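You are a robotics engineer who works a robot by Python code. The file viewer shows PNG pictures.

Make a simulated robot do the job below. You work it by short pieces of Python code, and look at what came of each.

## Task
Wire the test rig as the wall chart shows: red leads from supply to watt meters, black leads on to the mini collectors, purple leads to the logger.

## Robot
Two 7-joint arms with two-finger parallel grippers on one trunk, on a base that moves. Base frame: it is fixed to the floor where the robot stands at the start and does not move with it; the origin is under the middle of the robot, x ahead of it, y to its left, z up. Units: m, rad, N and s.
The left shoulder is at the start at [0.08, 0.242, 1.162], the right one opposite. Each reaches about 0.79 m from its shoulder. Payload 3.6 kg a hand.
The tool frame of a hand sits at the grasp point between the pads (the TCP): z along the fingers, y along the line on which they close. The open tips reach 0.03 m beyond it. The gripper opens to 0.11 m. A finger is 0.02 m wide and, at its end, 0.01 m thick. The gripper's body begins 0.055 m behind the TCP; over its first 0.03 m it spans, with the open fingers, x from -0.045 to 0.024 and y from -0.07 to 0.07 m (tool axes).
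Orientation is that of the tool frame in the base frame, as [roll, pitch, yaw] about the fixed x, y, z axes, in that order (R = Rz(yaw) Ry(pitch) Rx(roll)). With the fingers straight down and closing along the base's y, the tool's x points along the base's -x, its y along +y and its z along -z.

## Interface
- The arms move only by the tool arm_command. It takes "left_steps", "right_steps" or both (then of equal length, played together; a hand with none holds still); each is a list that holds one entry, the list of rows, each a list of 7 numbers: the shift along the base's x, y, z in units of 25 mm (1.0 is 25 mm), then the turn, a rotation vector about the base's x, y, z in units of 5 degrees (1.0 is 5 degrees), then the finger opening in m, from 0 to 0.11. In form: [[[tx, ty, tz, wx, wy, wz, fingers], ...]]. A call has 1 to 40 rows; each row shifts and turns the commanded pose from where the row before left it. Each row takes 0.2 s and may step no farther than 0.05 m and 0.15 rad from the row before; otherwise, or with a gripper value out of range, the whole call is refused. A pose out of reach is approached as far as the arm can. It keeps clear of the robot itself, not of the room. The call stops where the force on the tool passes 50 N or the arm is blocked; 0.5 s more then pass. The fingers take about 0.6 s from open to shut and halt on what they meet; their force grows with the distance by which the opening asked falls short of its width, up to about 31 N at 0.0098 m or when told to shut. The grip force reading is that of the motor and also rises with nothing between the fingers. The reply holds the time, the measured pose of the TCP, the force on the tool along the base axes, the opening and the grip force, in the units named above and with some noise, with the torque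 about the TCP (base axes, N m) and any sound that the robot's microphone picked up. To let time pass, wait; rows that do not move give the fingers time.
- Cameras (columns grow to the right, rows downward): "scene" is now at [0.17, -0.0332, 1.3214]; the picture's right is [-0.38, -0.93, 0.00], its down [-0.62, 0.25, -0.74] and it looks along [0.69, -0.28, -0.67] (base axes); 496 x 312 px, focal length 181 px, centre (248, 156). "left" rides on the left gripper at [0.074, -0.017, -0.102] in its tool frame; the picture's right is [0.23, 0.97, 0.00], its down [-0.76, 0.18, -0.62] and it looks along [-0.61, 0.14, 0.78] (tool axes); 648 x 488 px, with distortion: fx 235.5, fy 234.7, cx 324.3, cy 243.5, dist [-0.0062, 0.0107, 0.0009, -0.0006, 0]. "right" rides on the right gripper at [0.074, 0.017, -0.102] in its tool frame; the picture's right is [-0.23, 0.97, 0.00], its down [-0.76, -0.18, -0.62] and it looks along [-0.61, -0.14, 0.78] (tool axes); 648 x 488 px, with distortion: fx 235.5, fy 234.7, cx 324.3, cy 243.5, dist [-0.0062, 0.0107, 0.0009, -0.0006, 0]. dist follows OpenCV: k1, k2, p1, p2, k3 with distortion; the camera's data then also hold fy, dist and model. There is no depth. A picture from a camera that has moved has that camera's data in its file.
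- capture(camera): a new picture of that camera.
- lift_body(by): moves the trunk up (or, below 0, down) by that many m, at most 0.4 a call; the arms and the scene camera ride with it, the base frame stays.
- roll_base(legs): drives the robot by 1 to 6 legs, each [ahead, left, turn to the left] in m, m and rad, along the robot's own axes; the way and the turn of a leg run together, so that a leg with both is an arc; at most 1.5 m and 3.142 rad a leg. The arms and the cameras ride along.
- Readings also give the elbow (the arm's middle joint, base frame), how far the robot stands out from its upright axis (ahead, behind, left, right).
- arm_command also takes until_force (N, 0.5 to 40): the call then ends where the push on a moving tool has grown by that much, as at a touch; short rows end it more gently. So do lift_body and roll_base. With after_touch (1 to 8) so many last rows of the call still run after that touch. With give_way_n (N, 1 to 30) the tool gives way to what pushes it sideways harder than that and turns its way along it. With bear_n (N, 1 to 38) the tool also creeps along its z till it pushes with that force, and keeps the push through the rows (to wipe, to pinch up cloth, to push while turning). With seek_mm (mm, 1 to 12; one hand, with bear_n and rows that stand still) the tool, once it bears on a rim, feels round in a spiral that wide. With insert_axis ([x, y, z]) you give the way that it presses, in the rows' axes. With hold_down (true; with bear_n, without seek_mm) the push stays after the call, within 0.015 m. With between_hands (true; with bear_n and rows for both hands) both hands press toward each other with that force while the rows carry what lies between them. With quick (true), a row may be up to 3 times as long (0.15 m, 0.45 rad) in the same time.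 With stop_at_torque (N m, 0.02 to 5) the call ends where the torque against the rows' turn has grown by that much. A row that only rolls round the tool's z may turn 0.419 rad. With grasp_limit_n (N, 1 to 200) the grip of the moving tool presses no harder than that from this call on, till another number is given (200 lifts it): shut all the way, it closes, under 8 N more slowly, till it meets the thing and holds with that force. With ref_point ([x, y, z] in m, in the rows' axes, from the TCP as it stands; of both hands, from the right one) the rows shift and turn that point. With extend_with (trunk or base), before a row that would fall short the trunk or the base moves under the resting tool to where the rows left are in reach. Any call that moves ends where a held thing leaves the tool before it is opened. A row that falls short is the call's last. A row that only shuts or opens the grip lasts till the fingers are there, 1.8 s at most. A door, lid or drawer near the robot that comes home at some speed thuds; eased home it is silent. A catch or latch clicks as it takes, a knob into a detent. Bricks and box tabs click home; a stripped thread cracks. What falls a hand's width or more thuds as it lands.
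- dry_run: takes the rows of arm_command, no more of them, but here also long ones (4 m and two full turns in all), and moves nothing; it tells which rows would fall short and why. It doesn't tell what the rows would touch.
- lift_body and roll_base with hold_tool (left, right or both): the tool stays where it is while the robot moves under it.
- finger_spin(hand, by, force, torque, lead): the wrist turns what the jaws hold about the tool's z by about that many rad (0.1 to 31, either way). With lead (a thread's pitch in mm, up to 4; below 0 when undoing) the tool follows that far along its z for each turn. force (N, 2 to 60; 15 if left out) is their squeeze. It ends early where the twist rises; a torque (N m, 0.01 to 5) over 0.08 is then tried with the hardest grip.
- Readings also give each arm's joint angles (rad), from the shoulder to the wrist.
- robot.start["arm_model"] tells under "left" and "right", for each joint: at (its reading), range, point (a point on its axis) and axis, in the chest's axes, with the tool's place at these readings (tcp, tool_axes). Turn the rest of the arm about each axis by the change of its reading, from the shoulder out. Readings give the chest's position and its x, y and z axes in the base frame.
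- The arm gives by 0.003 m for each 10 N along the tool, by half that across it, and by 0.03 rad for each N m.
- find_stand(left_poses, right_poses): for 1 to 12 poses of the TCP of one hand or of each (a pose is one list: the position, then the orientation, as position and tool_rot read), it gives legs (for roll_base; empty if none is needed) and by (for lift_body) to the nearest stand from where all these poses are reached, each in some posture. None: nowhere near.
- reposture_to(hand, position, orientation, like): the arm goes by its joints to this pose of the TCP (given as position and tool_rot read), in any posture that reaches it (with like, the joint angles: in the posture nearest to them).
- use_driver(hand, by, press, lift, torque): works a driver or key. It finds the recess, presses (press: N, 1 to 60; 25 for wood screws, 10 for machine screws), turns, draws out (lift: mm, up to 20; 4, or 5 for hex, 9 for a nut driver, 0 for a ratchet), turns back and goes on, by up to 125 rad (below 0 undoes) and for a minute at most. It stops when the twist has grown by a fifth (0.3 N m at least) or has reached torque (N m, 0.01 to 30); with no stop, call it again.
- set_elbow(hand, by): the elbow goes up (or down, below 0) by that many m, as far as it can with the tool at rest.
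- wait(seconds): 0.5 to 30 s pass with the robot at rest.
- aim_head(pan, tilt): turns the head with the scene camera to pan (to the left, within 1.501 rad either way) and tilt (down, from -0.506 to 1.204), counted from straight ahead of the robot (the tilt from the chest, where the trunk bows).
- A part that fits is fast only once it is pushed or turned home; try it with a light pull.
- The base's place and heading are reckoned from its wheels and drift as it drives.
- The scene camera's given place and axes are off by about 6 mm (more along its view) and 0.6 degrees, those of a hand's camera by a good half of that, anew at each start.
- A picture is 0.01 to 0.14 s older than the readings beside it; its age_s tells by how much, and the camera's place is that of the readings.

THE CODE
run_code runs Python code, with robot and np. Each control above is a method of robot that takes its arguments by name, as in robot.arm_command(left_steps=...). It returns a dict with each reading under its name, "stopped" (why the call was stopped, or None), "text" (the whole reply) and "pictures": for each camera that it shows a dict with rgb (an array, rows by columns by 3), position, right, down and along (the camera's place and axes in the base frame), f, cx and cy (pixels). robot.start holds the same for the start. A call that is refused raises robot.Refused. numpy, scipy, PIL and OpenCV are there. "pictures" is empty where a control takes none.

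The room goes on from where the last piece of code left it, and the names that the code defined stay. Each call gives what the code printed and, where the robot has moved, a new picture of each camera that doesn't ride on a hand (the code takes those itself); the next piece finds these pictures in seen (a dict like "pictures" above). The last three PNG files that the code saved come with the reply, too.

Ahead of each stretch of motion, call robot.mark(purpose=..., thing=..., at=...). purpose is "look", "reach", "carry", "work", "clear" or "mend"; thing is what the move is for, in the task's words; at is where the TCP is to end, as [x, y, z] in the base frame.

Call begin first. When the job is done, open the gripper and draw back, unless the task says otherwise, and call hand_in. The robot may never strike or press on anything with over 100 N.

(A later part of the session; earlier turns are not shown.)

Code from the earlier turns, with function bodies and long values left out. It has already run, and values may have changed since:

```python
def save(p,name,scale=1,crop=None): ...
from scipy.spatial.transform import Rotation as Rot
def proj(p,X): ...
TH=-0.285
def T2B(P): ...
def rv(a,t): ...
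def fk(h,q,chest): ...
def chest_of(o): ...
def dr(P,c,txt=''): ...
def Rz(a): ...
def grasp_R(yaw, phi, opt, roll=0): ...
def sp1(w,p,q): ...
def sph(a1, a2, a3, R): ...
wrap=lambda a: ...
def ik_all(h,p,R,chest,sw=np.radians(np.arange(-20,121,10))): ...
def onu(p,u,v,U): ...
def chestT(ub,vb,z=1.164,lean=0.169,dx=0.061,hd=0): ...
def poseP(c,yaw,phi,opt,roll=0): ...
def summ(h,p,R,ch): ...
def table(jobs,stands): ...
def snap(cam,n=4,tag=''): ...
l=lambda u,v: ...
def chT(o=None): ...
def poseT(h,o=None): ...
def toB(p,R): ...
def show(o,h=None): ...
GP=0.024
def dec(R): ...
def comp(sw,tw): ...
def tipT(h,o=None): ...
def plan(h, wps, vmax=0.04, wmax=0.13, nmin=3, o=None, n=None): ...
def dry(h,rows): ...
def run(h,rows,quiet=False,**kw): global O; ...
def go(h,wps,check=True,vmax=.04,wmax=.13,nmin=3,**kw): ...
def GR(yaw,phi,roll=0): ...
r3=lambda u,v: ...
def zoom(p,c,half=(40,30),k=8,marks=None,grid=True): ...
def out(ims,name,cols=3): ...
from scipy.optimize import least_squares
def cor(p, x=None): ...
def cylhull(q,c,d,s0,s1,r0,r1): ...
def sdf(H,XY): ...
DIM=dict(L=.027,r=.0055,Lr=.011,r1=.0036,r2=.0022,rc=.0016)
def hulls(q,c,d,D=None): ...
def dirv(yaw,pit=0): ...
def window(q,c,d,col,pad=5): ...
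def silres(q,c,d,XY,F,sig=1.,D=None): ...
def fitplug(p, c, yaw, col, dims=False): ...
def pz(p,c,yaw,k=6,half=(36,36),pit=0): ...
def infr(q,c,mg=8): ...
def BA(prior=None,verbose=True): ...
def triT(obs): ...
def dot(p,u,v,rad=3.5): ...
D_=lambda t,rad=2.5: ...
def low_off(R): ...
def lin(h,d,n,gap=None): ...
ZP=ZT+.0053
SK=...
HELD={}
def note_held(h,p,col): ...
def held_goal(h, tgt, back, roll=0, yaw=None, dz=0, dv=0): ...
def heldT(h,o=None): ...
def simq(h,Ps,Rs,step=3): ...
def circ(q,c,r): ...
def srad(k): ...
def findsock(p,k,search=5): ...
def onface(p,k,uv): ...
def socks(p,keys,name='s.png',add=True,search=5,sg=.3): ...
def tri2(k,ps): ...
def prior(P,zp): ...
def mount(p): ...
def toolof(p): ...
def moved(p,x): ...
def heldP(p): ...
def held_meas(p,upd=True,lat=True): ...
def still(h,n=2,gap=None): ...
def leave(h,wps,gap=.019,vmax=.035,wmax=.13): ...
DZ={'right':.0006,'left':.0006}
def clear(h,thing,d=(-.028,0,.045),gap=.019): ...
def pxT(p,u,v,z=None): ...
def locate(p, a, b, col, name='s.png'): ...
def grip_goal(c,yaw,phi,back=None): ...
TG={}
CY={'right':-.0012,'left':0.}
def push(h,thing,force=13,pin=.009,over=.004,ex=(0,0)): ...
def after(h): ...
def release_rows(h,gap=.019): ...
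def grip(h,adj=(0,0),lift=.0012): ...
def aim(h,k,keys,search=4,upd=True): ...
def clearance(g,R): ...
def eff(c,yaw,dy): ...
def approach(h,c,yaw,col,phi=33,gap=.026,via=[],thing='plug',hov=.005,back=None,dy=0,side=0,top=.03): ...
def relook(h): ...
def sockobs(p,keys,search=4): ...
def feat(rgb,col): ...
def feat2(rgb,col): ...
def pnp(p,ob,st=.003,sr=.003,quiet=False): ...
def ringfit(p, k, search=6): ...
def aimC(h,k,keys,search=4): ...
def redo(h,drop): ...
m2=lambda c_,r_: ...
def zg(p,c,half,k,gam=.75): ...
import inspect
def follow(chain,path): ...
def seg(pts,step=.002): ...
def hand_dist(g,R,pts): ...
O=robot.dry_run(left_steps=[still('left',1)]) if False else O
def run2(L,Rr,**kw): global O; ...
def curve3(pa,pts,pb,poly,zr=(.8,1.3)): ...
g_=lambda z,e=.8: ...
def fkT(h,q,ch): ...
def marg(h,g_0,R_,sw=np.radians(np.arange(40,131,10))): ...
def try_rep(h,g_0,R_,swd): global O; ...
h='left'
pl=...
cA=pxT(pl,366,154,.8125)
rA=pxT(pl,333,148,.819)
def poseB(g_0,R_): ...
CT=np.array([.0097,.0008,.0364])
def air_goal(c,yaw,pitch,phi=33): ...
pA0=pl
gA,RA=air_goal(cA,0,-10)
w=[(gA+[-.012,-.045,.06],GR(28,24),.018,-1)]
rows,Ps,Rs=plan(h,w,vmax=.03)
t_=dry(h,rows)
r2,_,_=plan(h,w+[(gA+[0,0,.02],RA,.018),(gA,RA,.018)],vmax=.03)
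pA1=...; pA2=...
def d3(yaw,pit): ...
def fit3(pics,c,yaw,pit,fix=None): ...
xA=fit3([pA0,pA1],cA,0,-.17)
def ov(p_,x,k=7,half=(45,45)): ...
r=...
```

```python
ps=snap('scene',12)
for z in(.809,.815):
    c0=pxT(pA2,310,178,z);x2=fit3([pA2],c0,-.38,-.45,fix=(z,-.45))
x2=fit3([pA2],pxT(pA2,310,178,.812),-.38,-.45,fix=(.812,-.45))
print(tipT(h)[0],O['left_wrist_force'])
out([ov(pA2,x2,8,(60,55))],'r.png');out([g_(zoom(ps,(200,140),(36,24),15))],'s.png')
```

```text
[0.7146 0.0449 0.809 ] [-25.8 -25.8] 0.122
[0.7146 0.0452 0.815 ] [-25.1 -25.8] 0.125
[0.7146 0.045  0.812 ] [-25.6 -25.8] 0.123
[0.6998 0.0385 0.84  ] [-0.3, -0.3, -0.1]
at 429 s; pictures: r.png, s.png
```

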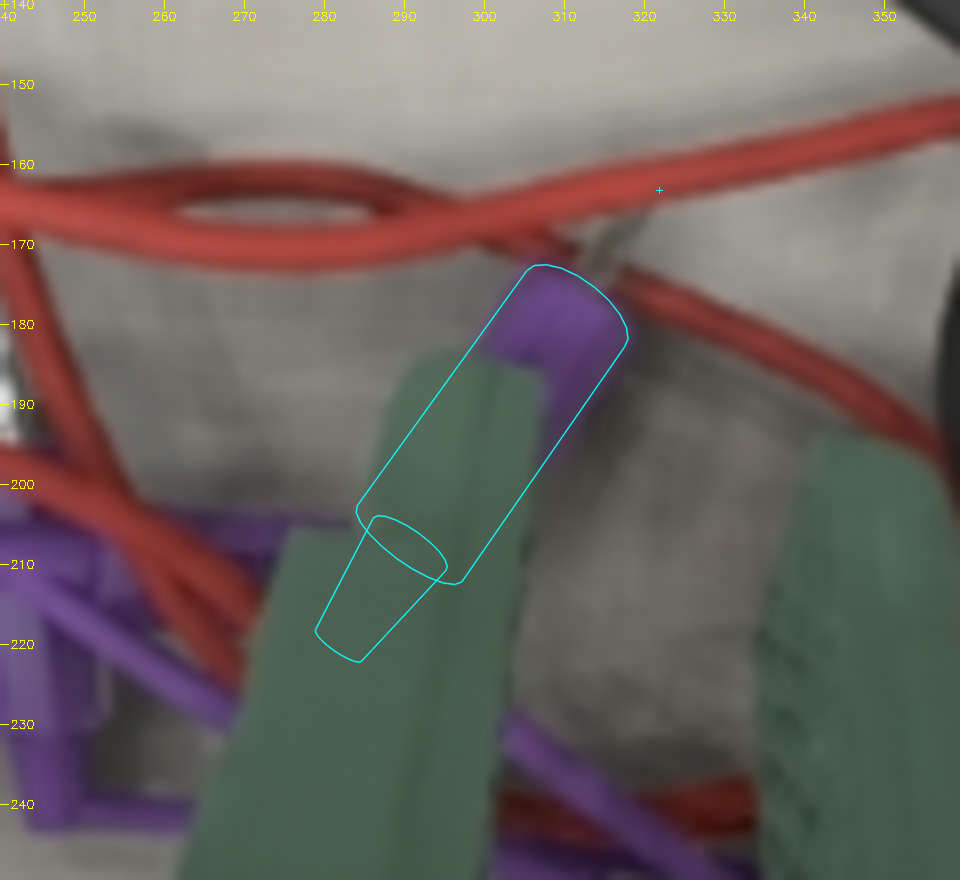

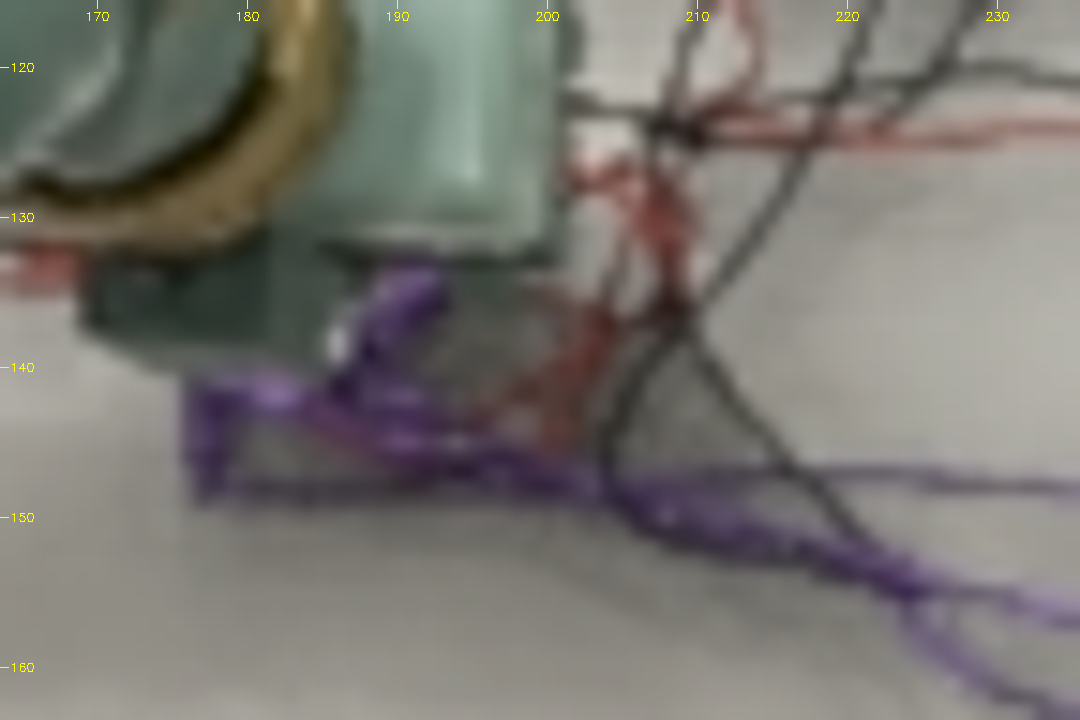

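```python
gA,RA=air_goal(np.array([.7146,.045,.8125]),-23,-20);gA=gA-dirv(np.radians(-23))*.001;print(gA,gA[2]+low_off(RA))
g,R=tipT(h)
w=[(g+[0,.004,.006],GR(-6,20),.022),(gA+[0,0,.019],RA,.022)]
rows,Ps,Rs=plan(h,w,vmax=.015,wmax=.1);t_=dry(h,rows);print(len(rows),t_[:200])
if t_.startswith('every'):
    robot.mark(purpose='reach',thing='purple lead',at=T2B(gA-GP*RA[:,2]).tolist());run(h,rows);pA3=snap(h,8)
    x3=fit3([pA3],x2[:3],x2[3],x2[4],fix=(.8125,-.4));out([ov(pA3,x3,8,(60,55))],'r.png')
    t,R=toolof(pA3);print('shoulder in tool',(R.T@(x3[:3]-t)*1e3).round(1),'dir',(R.T@d3(*x3[3:])).round(2))
```

```text
[0.7027 0.0509 0.8224] 0.8143044326440514
7 every row is in reach
t=431.0 stopped=None
 left T[0.6977 0.0528 0.8648] F[ 0.1 -0.2 -0.9] M[ 0.02 -0.03  0.01] gap 0.0221 grip 0.1 q[ 1.22  1.27 -1.41  2.2   1.49 -1.48 -1.82]
 | left joints allow a turn about the tool's z of: [1.047, -4.712]
[0.7143 0.0462 0.8125] [-23.5 -22.9] 0.127
shoulder in tool [ 6.3 -1.  54.3] dir [0.81 0.01 0.59]
at 431 s; pictures: scene, r.png
```

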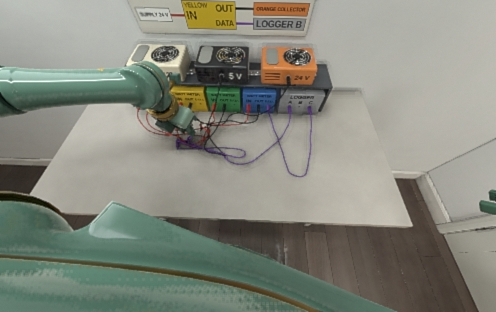

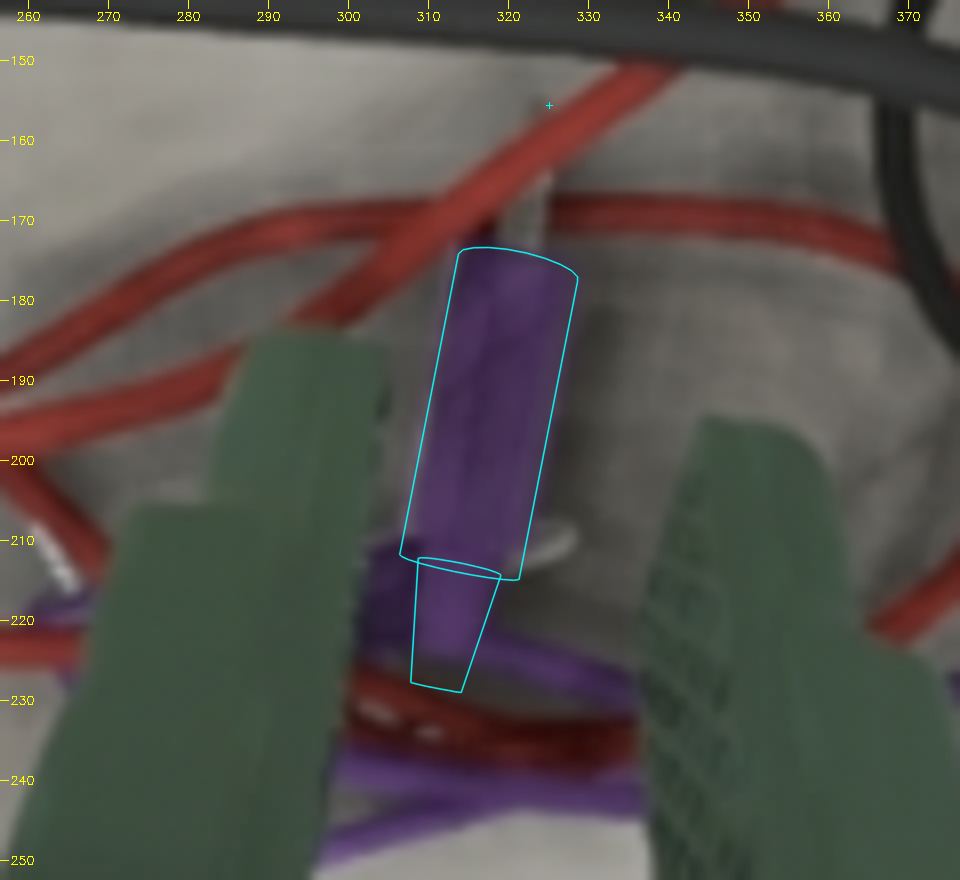

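```python
x3=fit3([pA3],x3[:3],x3[3],-.2);x3b=fit3([pA3],x3[:3],x3[3],-.2,fix=(.811,-.15))
t,R=toolof(pA3);ct=R.T@(x3b[:3]-t);d=R@(ct-CT-[0.0005,0,0]);print(d)
d[2]=max(d[2],.8105-(t+GP*R[:,2])[2]-low_off(R));print(d)
rows=lin(h,[d[0],d[1],-.004],2)+lin(h,[0,0,d[2]+.004],8)
run(h,rows,until_force=2.5);run(h,still(h,1,0.))
p=snap(h,6);out([g_(zoom(p,(320,200),(60,55),8))],'r.png')
```

```text
[0.7148 0.0461 0.813 ] [-21.7  -3. ] 0.117
[0.7148 0.0459 0.811 ] [-22.2  -8.6] 0.115
[ 0.0015  0.0012 -0.0198]
[ 0.0015  0.0012 -0.0198]
t=433.5 stopped=None
 left T[0.6987 0.0537 0.8456] F[-0.5  0.3  0.4] M[ 0.01  0.   -0.01] gap 0.0221 grip 0.0 q[ 1.17  1.25 -1.42  2.17  1.43 -1.42 -1.84]
 | left joints allow a turn about the tool's z of: [1.047, -4.712]
t=434.2 stopped=None
 left T[0.6987 0.054  0.8451] F[-0.   0.1 -0.6] M[-0.01 -0.05  0.  ] gap 0.0099 grip 31.2 q[ 1.17  1.25 -1.42  2.17  1.43 -1.42 -1.84]
 | left joints allow a turn about the tool's z of: [1.047, -4.712]
at 434 s; pictures: scene, r.png
```

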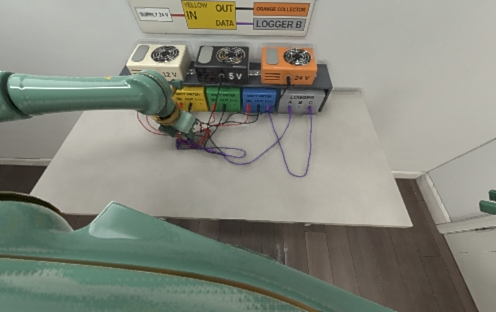

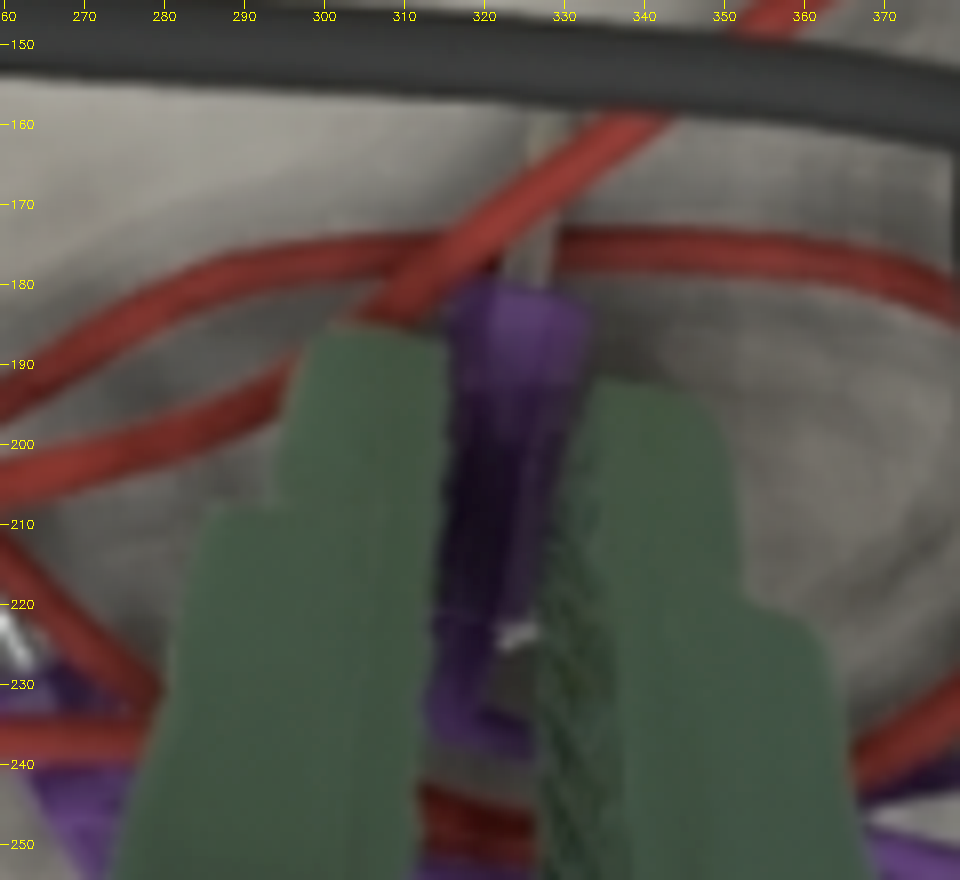

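```python
ch=chT()
for c_,yaw in[((.635,.055),40),((.625,.06),55),((.615,.065),70),((.62,.07),80),((.61,.07),90),((.71,-.11),0)]:
    g_0,R_=grip_goal(np.r_[c_,ZP],np.radians(yaw),33);rows,Ps,Rs=plan(h,[(np.array([.665,.055,.855]),GR(0,18),0),(g_0+[0,0,.03],GR(yaw,25),0),(g_0,R_,0)]);print(c_,yaw,marg('left',g_0,R_),dry(h,rows)[:90])
```

```text
(0.635, 0.055) 40 (80, [1.02, 0.91, -1.57, 2.39, 1.55, -2.59, 0.34], np.float64(0.12)) every row is in reach
(0.625, 0.06) 55 (90, [1.31, 0.83, -1.83, 2.33, 1.77, -2.5, 0.68], np.float64(0.19)) every row is in reach
(0.615, 0.065) 70 (90, [1.33, 0.81, -1.8, 2.26, 1.96, -2.52, 0.91], np.float64(0.26)) every row is in reach
(0.62, 0.07) 80 (90, [1.32, 0.82, -1.75, 2.18, 2.04, -2.5, 0.98], np.float64(0.34)) every row is in reach
(0.61, 0.07) 90 (90, [1.33, 0.81, -1.73, 2.14, 2.12, -2.48, 1.11], np.float64(0.38)) every row is in reach
(0.71, -0.11) 0 (40, [0.56, 0.46, -0.89, 2.13, 0.87, -2.25, -1.12], np.float64(0.39)) every row is in reach
at 434 s; pictures: scene
```

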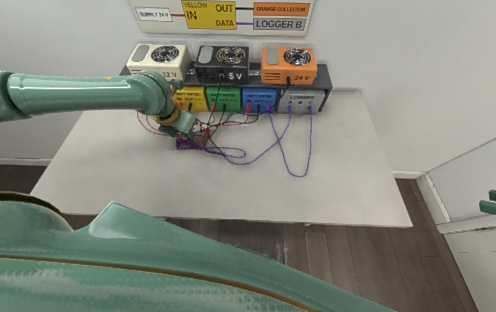

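```python
g,R=tipT(h);gS,RS=grip_goal(np.array([.62,.065,ZP]),np.radians(58),21)
w=[(g+[-.012,.005,.012],None,0.),(np.array([.66,.058,.853]),GR(12,18),0.),(gS+[0,0,.016],RS,0.)]
rows,Ps,Rs=plan(h,w,vmax=.025);t_=dry(h,rows);print(len(rows),t_[:200])
if t_.startswith('every'):
    robot.mark(purpose='mend',thing='purple lead',at=T2B(gS-GP*RS[:,2]).tolist());run(h,rows)
    p=snap(h,8);ps=snap('scene',8);t,R=toolof(p)
    x4=fit3([p],t+R@CT,np.radians(58),0.);print('in tool',(R.T@(x4[:3]-t)*1e3).round(1),np.degrees(np.arctan2(*(R.T@d3(*x4[3:]))[[2,0]])))
    save(p,'l.png',2);out([ov(p,x4,8,(50,50))],'r.png');save(ps,'s.png',8,(130,110,290,210))
```

```text
14 every row is in reach
t=437.4 stopped=None
 left T[0.6079 0.0455 0.8472] F[-0.1  0.3  0.2] M[-0.03  0.   -0.03] gap 0.0099 grip 31.2 q[ 1.25  1.01 -1.63  2.39  1.7  -2.23  0.38]
 | left joints allow a turn about the tool's z of: [3.491, -2.618]
[0.6202 0.0642 0.8239] [59.   9.8] 0.142
in tool [13.2 -0.1 29.7] 11.121974016914466
at 437 s; pictures: scene, l.png, r.png, s.png
```

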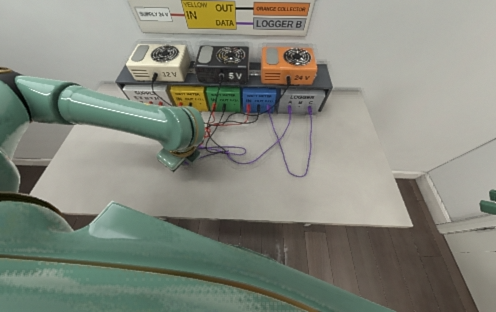

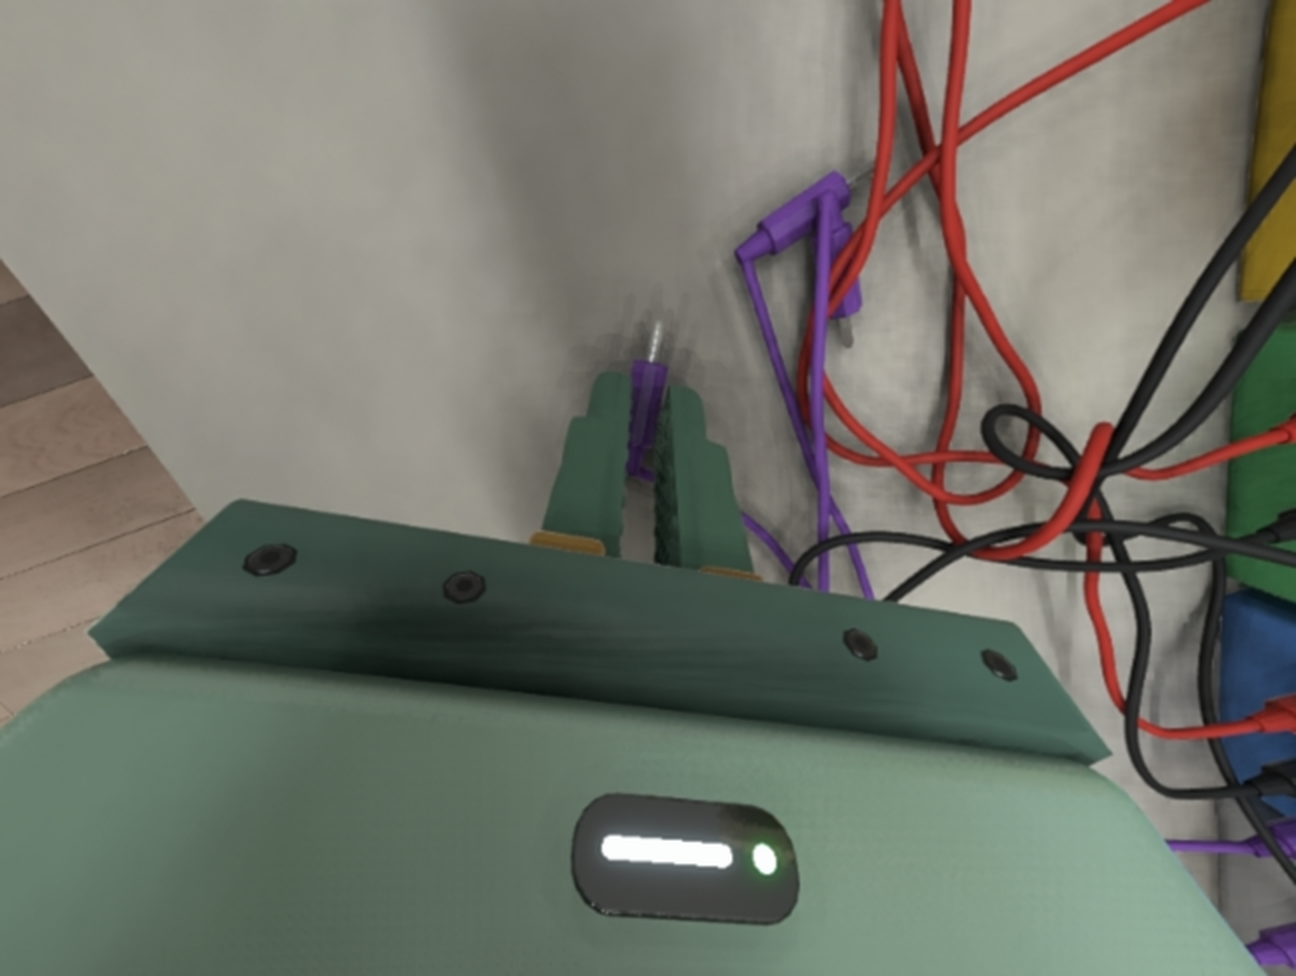

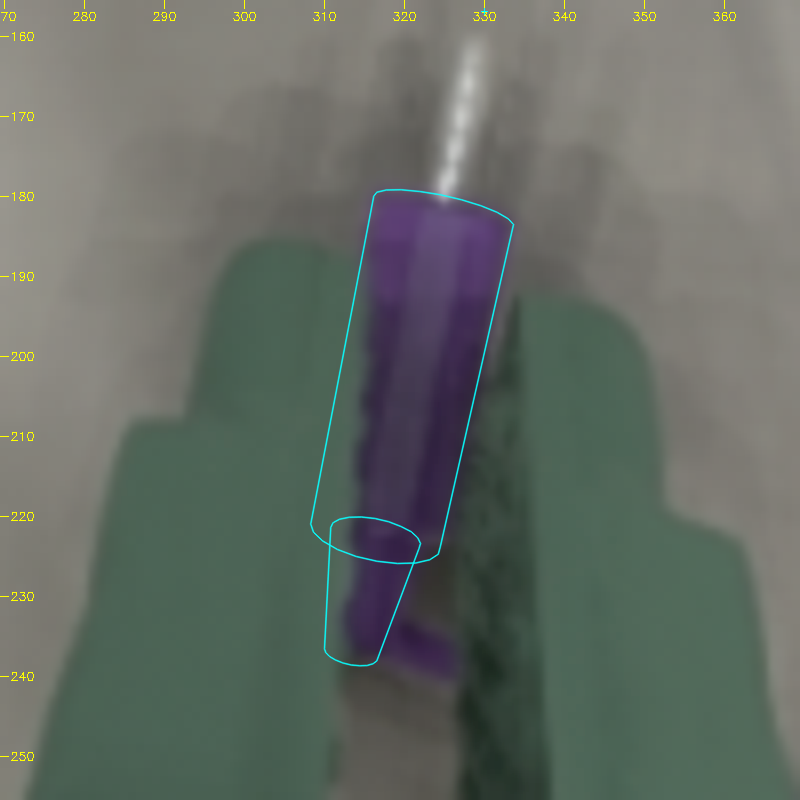

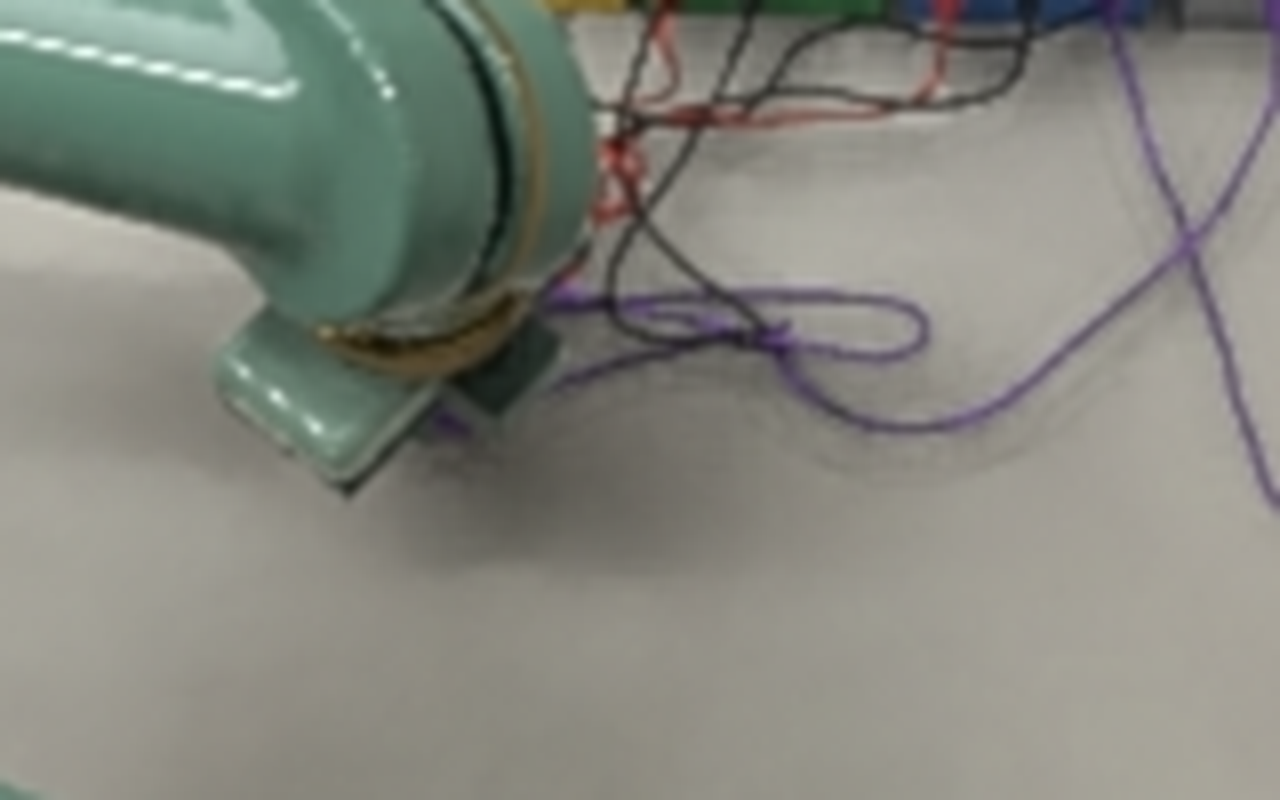

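```python
run(h,lin(h,[0,0,-.009],3)+lin(h,[0,0,-.012],10),until_force=2.5)
run(h,still(h,1,.017))
p=snap(h,4);f=fitplug(p,np.r_[x4[:2],ZP],np.radians(58),'P');print(f[0],np.degrees(f[1]),f[2])
g2,R2=grip_goal(f[0],f[1],32);rows,Ps,Rs=plan(h,[(g2+[0,0,.005],R2,.019)],vmax=.02,wmax=.08);print(dry(h,rows)[:200])
out([pz(p,f[0],f[1],7,(70,55))],'r.png')
```

```text
t=438.8 stopped=stopped in row 4 (left hand): the force on the tool changed by as much as was asked; the commanded pose now lies on the row's line, as far along as the tool got
 left T[0.6095 0.0447 0.8407] F[ 0.2 -0.6 -1. ] M[-0.01  0.    0.01] gap 0.0099 grip 30.4 q[ 1.24  1.   -1.63  2.38  1.67 -2.22  0.36]
 | left joints allow a turn about the tool's z of: [3.316, -2.618] | stopped in row 4 (left hand): the force on the tool changed by as much as was asked; the commanded pose now lies on the row's line, as far along as the tool got
t=439.6 stopped=None
 left T[0.6083 0.045  0.8401] F[ 0.8 -0.2  0.5] M[-0.03  0.02  0.03] gap 0.0168 grip 0.1 q[ 1.24  1.01 -1.63  2.38  1.67 -2.22  0.36]
 | left joints allow a turn about the tool's z of: [3.316, -2.618]
[0.6288 0.0649 0.8055] 26.497353415967094 0.10688072251055257
every row is in reach
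at 440 s; pictures: scene, r.png
```

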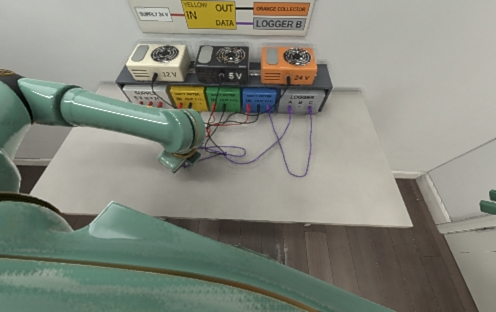

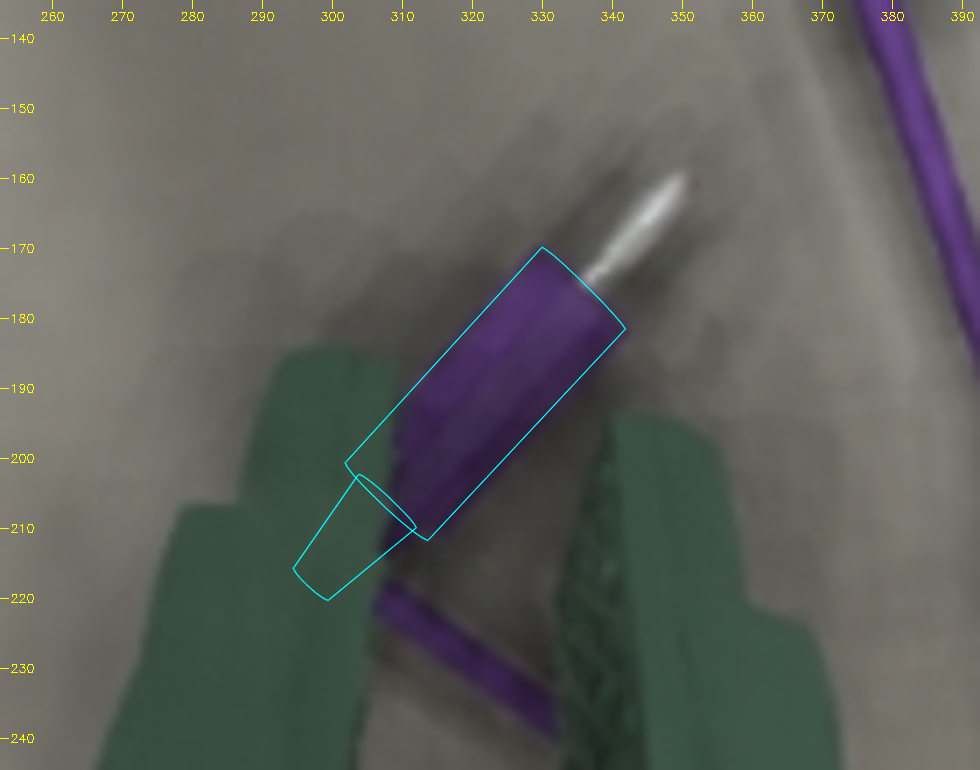

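```python
g,R=tipT(h)
p=approach(h,f[0],f[1],'P',phi=32,gap=.022,via=[(g+[0,0,.006],GR(54,22),.021)],thing='purple lead',hov=.012,top=.017)
```

```text
t=441.7 stopped=None
 left T[0.6069 0.0505 0.8411] F[0.5 0.1 0.1] M[ 0.   -0.01  0.02] gap 0.0222 grip 0.1 q[ 1.16  1.04 -1.71  2.5   1.34 -2.28  0.04]
 | left joints allow a turn about the tool's z of: [3.142, -2.967]
plug [0.6283 0.0644 0.8055] yaw 27.1 err 0.149 to go mm: along -0.8 left 3.2 down 9.1 dyaw -4.3
at 442 s; pictures: scene, r.png
```

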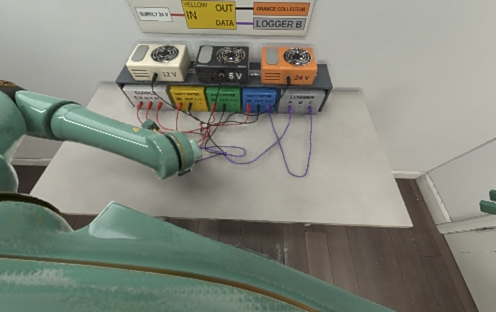

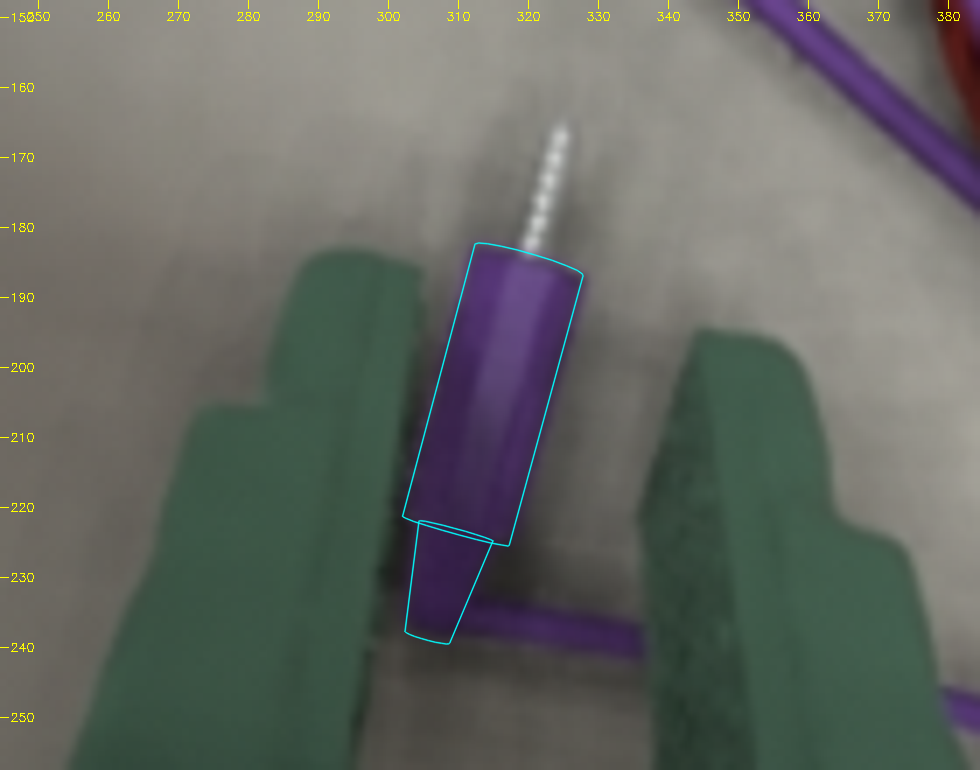

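```python
print(O['text']);t,R=poseT(h);print(R.round(3),np.degrees(np.arctan2(R[1,0],R[0,0])),np.degrees(np.arcsin(R[2,0])),np.degrees(np.arcsin(R[2,1])))
for yaw in(31,38,44):
    g2,R2=grip_goal(*eff(TG[h]['c'],TG[h]['yaw'],np.radians(yaw)-TG[h]['yaw']),32)
    rows,Ps,Rs=plan(h,[(g2+[0,0,.008],R2,.022),(g2,R2,.022)],vmax=.02);print(yaw,g2,dry(h,rows)[:200])
```

```text
clock: 441.7
left_position: [0.5966, -0.1222, 0.8411]
left_tool_rot: [3.138, -0.521, 0.263]
left_wrist_force: [0.5, 0.0, 0.1]
left_moment: [0.0, -0.01, 0.02]
left_finger_gap: 0.0222
left_finger_force: 0.1
left_joint angles: [1.161, 1.04, -1.71, 2.499, 1.34, -2.283, 0.037]
left_elbow: [0.6297, 0.1108, 1.0615]
right_position: [0.2735, -0.6946, 0.9892]
right_tool_rot: [3.136, -0.692, 0.33]
right_wrist_force: [0.5, 0.4, -1.0]
right_moment: [-0.02, 0.02, 0.01]
right_finger_gap: 0.0259
right_finger_force: 0.0
right_joint angles: [2.267, 1.902, -2.093, 2.239, -1.682, 1.26, -0.967]
right_elbow: [-0.1158, -0.644, 1.1116]
left joints allow a turn about the tool's z of: [3.142, -2.967]
trunk travel left (down, up): [-0.281, 0.482]
robot x, y, heading: [0.1636, -0.1802, -0.577]
stands out: [0.407, 0.29, 0.56, 0.612]
chest position: [0.2157, -0.2124, 1.168]
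chest axes: [[0.8245, -0.5412, -0.1651], [0.5487, 0.836, 0.0001], [0.138, -0.0907, 0.9863]]
head pan, tilt: [0.332, 1.051]
[[ 0.74   0.519  0.427]
 [ 0.452 -0.854  0.256]
 [ 0.498  0.003 -0.867]] 31.398087173169117 29.851101126315896 0.17853280978842848
31 [0.6153 0.0578 0.8106] every row is in reach
38 [0.6153 0.0578 0.8106] every row is in reach
44 [0.6153 0.0578 0.8106] every row is in reach
at 442 s; pictures: scene
```

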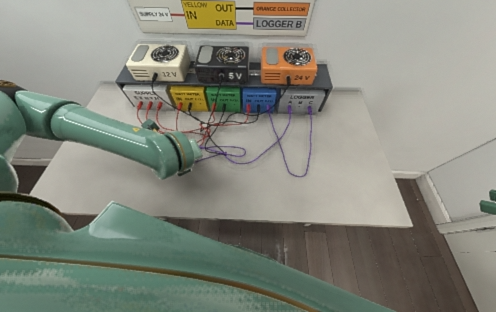

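```python
robot.mark(purpose='reach',thing='purple lead',at=O['left_position'])
O=robot.lift_body(by=.07,hold_tool='left');show(O,'left');print(O['chest position'] if 'chest position' in O else '')
t,R=poseT(h);print(np.degrees(np.arctan2(R[1,0],R[0,0])),np.degrees(np.arcsin(R[2,0])),np.degrees(np.arcsin(R[2,1])))
p=relook(h)
```

```text
t=443.5 stopped=None
 left T[0.6078 0.0498 0.8413] F[-0.8 -0.5  0.3] M[ 0.   -0.02  0.  ] gap 0.0222 grip 0.0 q[ 1.02  0.96 -1.77  2.26  1.07 -2.02 -0.12]
[0.1982, -0.2005, 1.2356]
31.512678732195273 29.851101126315893 0.17853280978842728
plug [0.6291 0.0647 0.8055] yaw 27.5 err 0.163 to go mm: along -0.8 left 3.7 down 8.1 dyaw -4.0
at 444 s; pictures: scene, r.png
```

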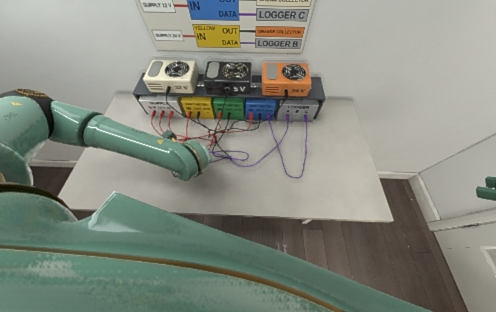

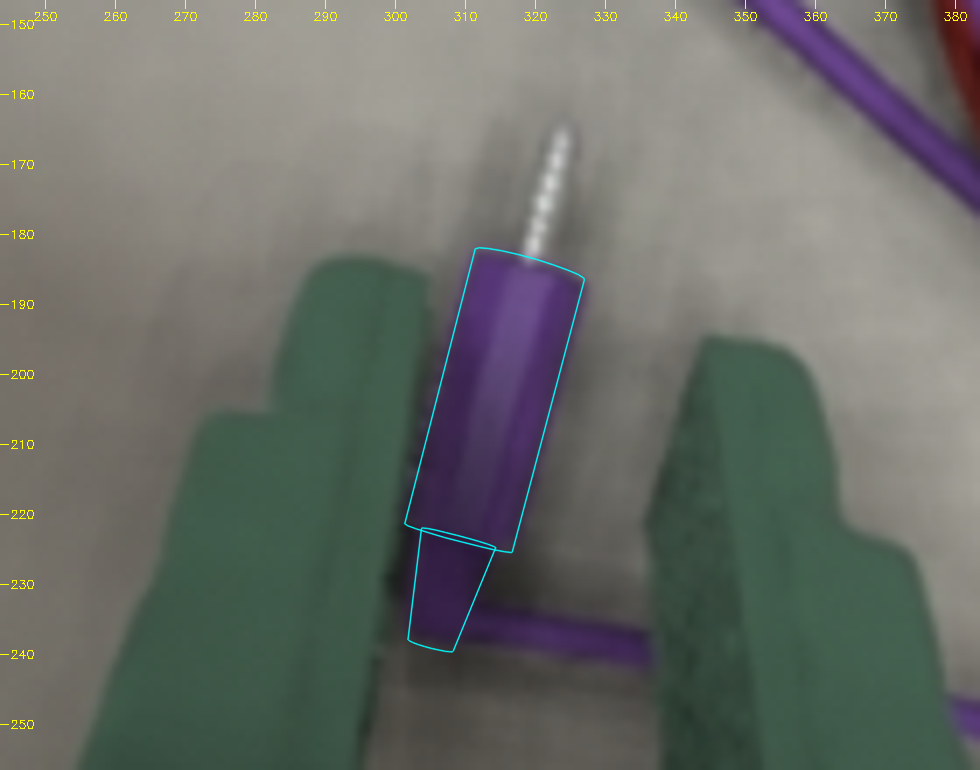

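```python
T=TG[h];T['phi']=32.5;g2,R2=grip_goal(T['c'],T['yaw'],32.5)
go(h,[(g2-R2[:,1]*CY[h]+[0,0,.006],R2,.022)],vmax=.02,nmin=2);p=relook(h)
if abs(TG[h]['dyaw'])<.12 and np.linalg.norm(TG[h]['d'][:2])<.004:
    p=grip(h,adj=(.0006,0));print(HELD[h]['c'],HELD[h]['d'])
```

```text
t=444.4 stopped=None
 left T[0.603  0.0542 0.8367] F[-0.6  0.1  0.5] M[0.   0.02 0.02] gap 0.0222 grip 0.0 q[ 1.    0.96 -1.81  2.27  0.97 -2.02 -0.15]
 | left joints allow a turn about the tool's z of: [3.142, -4.712]
plug [0.6298 0.0646 0.8055] yaw 27.5 err 0.150 to go mm: along -0.3 left -0.2 down 5.0 dyaw 0.0
t=447.3 stopped=None
 left T[0.6032 0.0517 0.8319] F[-0.3 -0.3 -0.2] M[ 0.02  0.03 -0.02] gap 0.0099 grip 31.2 q[ 0.99  0.96 -1.81  2.26  0.96 -2.01 -0.16]
 | left joints allow a turn about the tool's z of: [3.142, -4.712] | a touch in row 10; it went on from row 11
tips over table (camera) 0.0007
in hand: along,lateral change mm [0.47 0.5 ] c [0.0097 0.0008 0.0367] px [325.  182.7]
[0.0097 0.0008 0.0367] [ 0.8449 -0.0011  0.535 ]
at 447 s; pictures: scene, r.png, l.png
```

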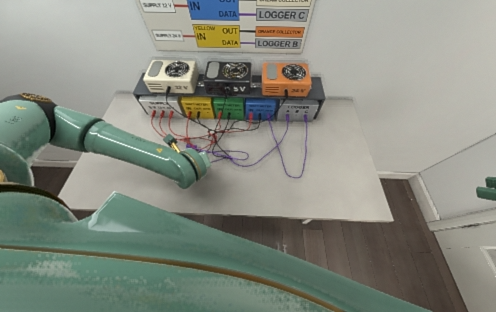

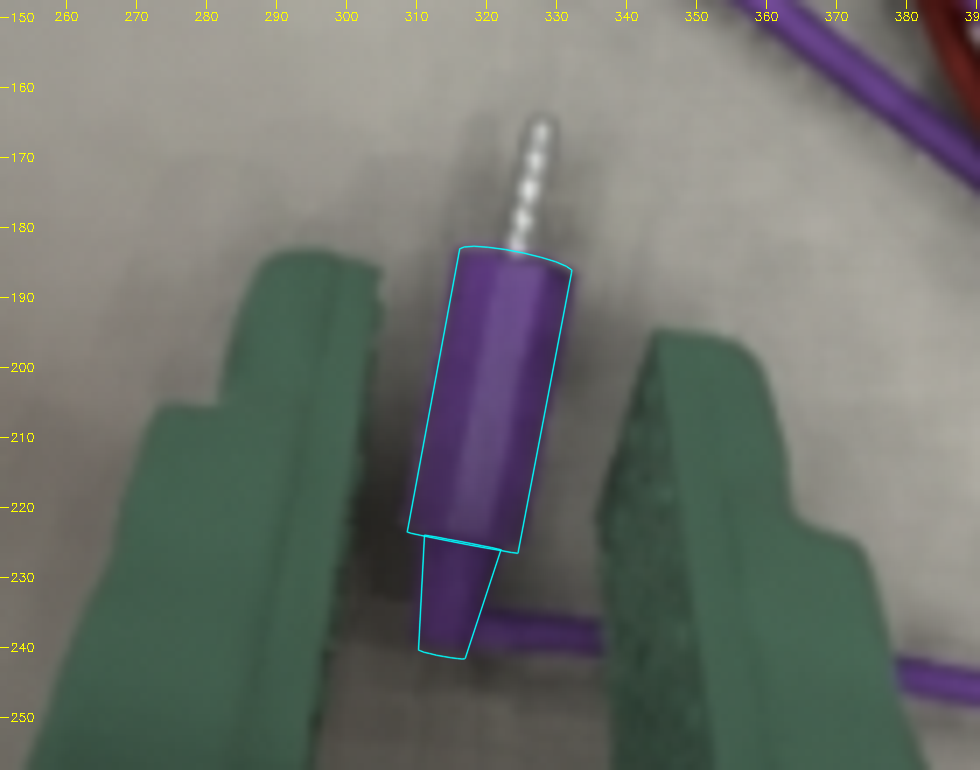

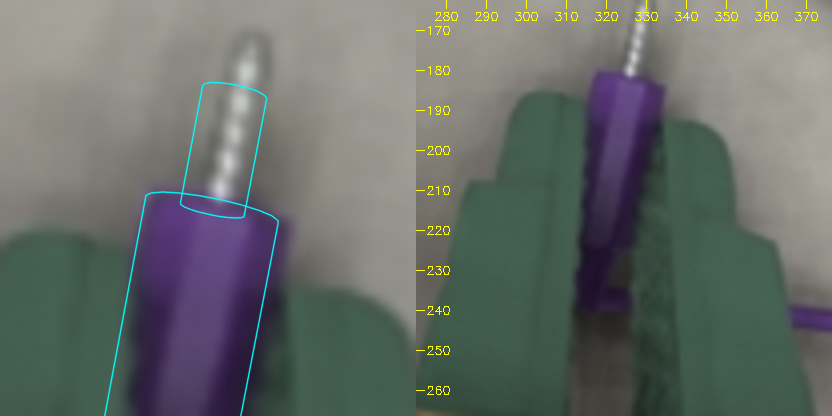

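```python
k='GD';ckp=seg([SK['Ck'],SK['Ck']-[.04,0,0]]);gF,RF=held_goal(h,SK[k],-.004,roll=7);print(RF[:,2],clearance(gF,RF),hand_dist(gF,RF,ckp))
g1,R1_=held_goal(h,SK[k],.044,roll=7,dz=DZ[h]+.0015);g,R=tipT(h)
w1=[(g+[0,-.008,.03],None,0),(np.array([.632,-.03,.868]),GR(12,32),0),(np.array([.675,-.092,.868]),GR(2,32,5),0)];w2=[(g1+[-.03,-.004,.008],R1_,0),(g1,R1_,0)]
ra,_,_=plan(h,w1+w2+[(gF,RF,0)],vmax=.03);t_=dry(h,ra);print(t_[:200])
if t_.startswith('every'):
    robot.mark(purpose='carry',thing='purple lead to green watt meter DATA',at=T2B(g1-GP*R1_[:,2]).tolist())
    go(h,w1,vmax=.03);go(h,w2,vmax=.015,until_force=3)
    p=aim(h,k,'GD YD LB *GO *GI *BI *BO');save(p,'l.png',2)
```

```text
[ 0.535   0.1031 -0.8386] [0.0381, 0.0503, 0.0215, 0.078] 0.015783916250833564
every row is in reach
t=449.7 stopped=None
 left T[ 0.6618 -0.093   0.887 ] F[-0.5  0.5  1. ] M[-0.01 -0.01  0.01] gap 0.0099 grip 30.8 q[ 1.19  0.62 -1.69  2.08  1.2  -2.06 -0.6 ]
 | left joints allow a turn about the tool's z of: [2.618, -4.887]
t=453.9 stopped=None
 left T[ 0.7519 -0.0866  0.8665] F[-0.1 -0.1  0. ] M[0.   0.02 0.04] gap 0.0099 grip 31.1 q[ 1.22  0.61 -1.66  1.77  1.08 -1.73 -1.  ]
 | left joints allow a turn about the tool's z of: [2.269, -5.061]
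in hand: along,lateral change mm [-0.1   0.36] c [0.0096 0.0008 0.0366] px [325.  182.8]
pnp shift mm [ 0.7  2.3 -1.3] rot [ 0.0009 -0.0003  0.0014] res {'GD': [-0.0, -0.0], 'YD': [-0.1, 0.0], 'GOm': [0.5, -0.5], 'GIm': [2.1, 0.6], 'BIm': [-0.5, -0.3]}
['GD', 'YD', 'GOm', 'GIm', 'BIm'] plug - socket mm [-41.9   2.1   1.9] dir [1.     0.0056 0.    ] (raw [-42.7  -0.3   3.2] )
at 454 s; pictures: scene, r.png, l.png
```

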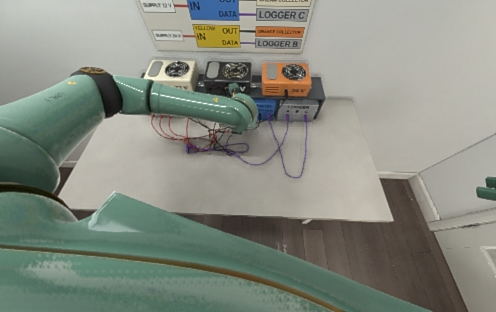

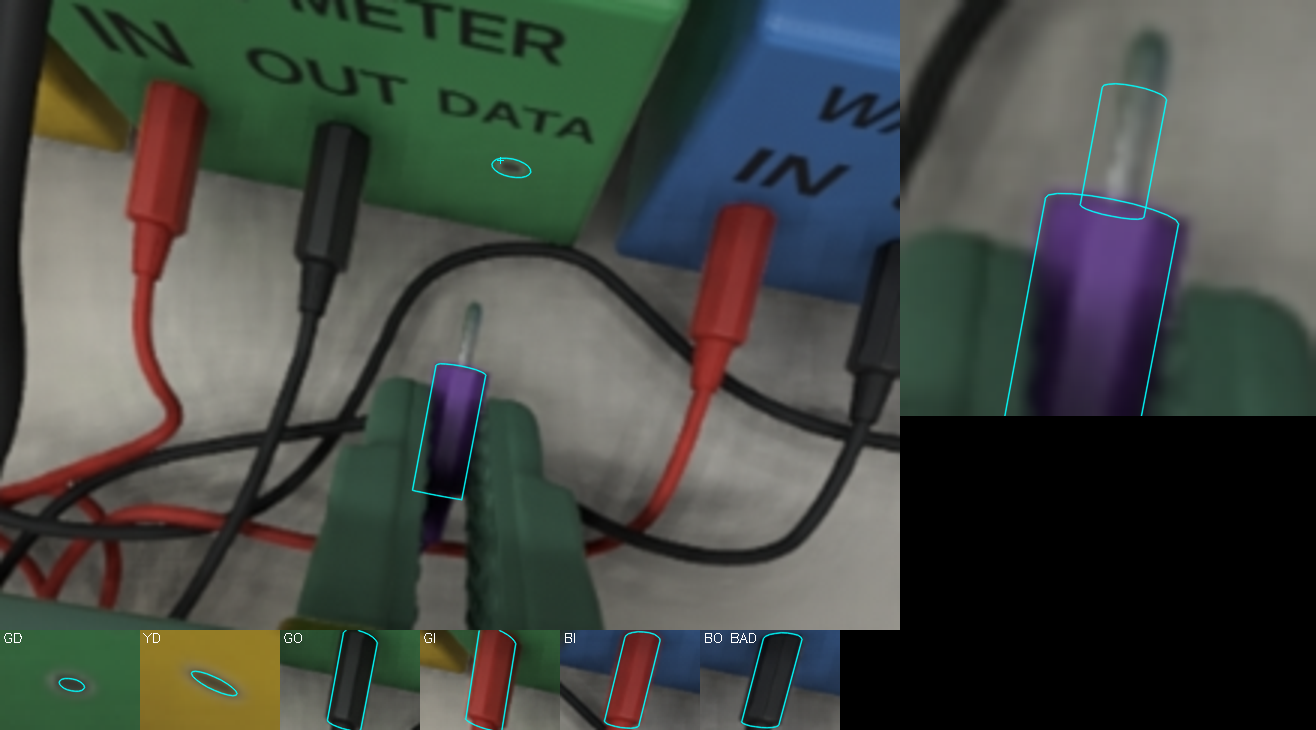

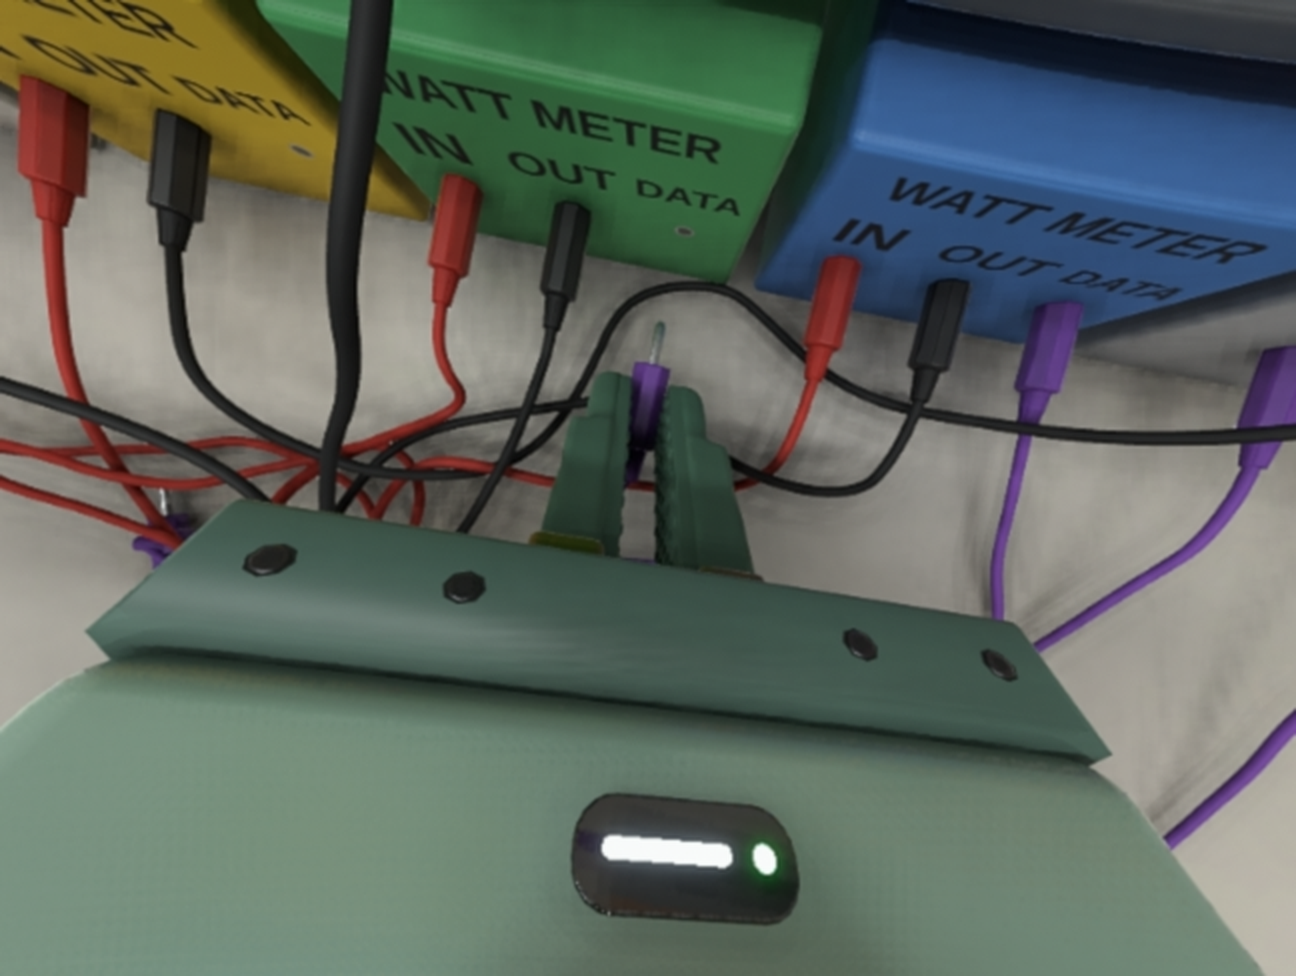

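```python
r_=push(h,'purple lead to green watt meter DATA',force=14,pin=.014,over=.006,ex=(.0002,0))
ps=snap('scene',12);save(ps,'s.png',8,(150,105,310,195))
```

```text
t=458.3 stopped=None
 left T[ 0.7958 -0.0874  0.8647] F[-11.5   1.9   1.6] M[0.13 0.14 0.13] gap 0.0099 grip 30.9 q[ 1.24  0.58 -1.63  1.6   1.08 -1.61 -1.16]
 | left joints allow a turn about the tool's z of: [1.92, -5.236] | heard: snap
in hand: along,lateral change mm [-0.13  0.31] c [0.0095 0.0011 0.0366] px [325.4 183.1]
plug - socket now mm [-1.  -0.5  0.3] dir [ 1.      0.0051 -0.0079]
at 458 s; pictures: scene, l.png, s.png
```

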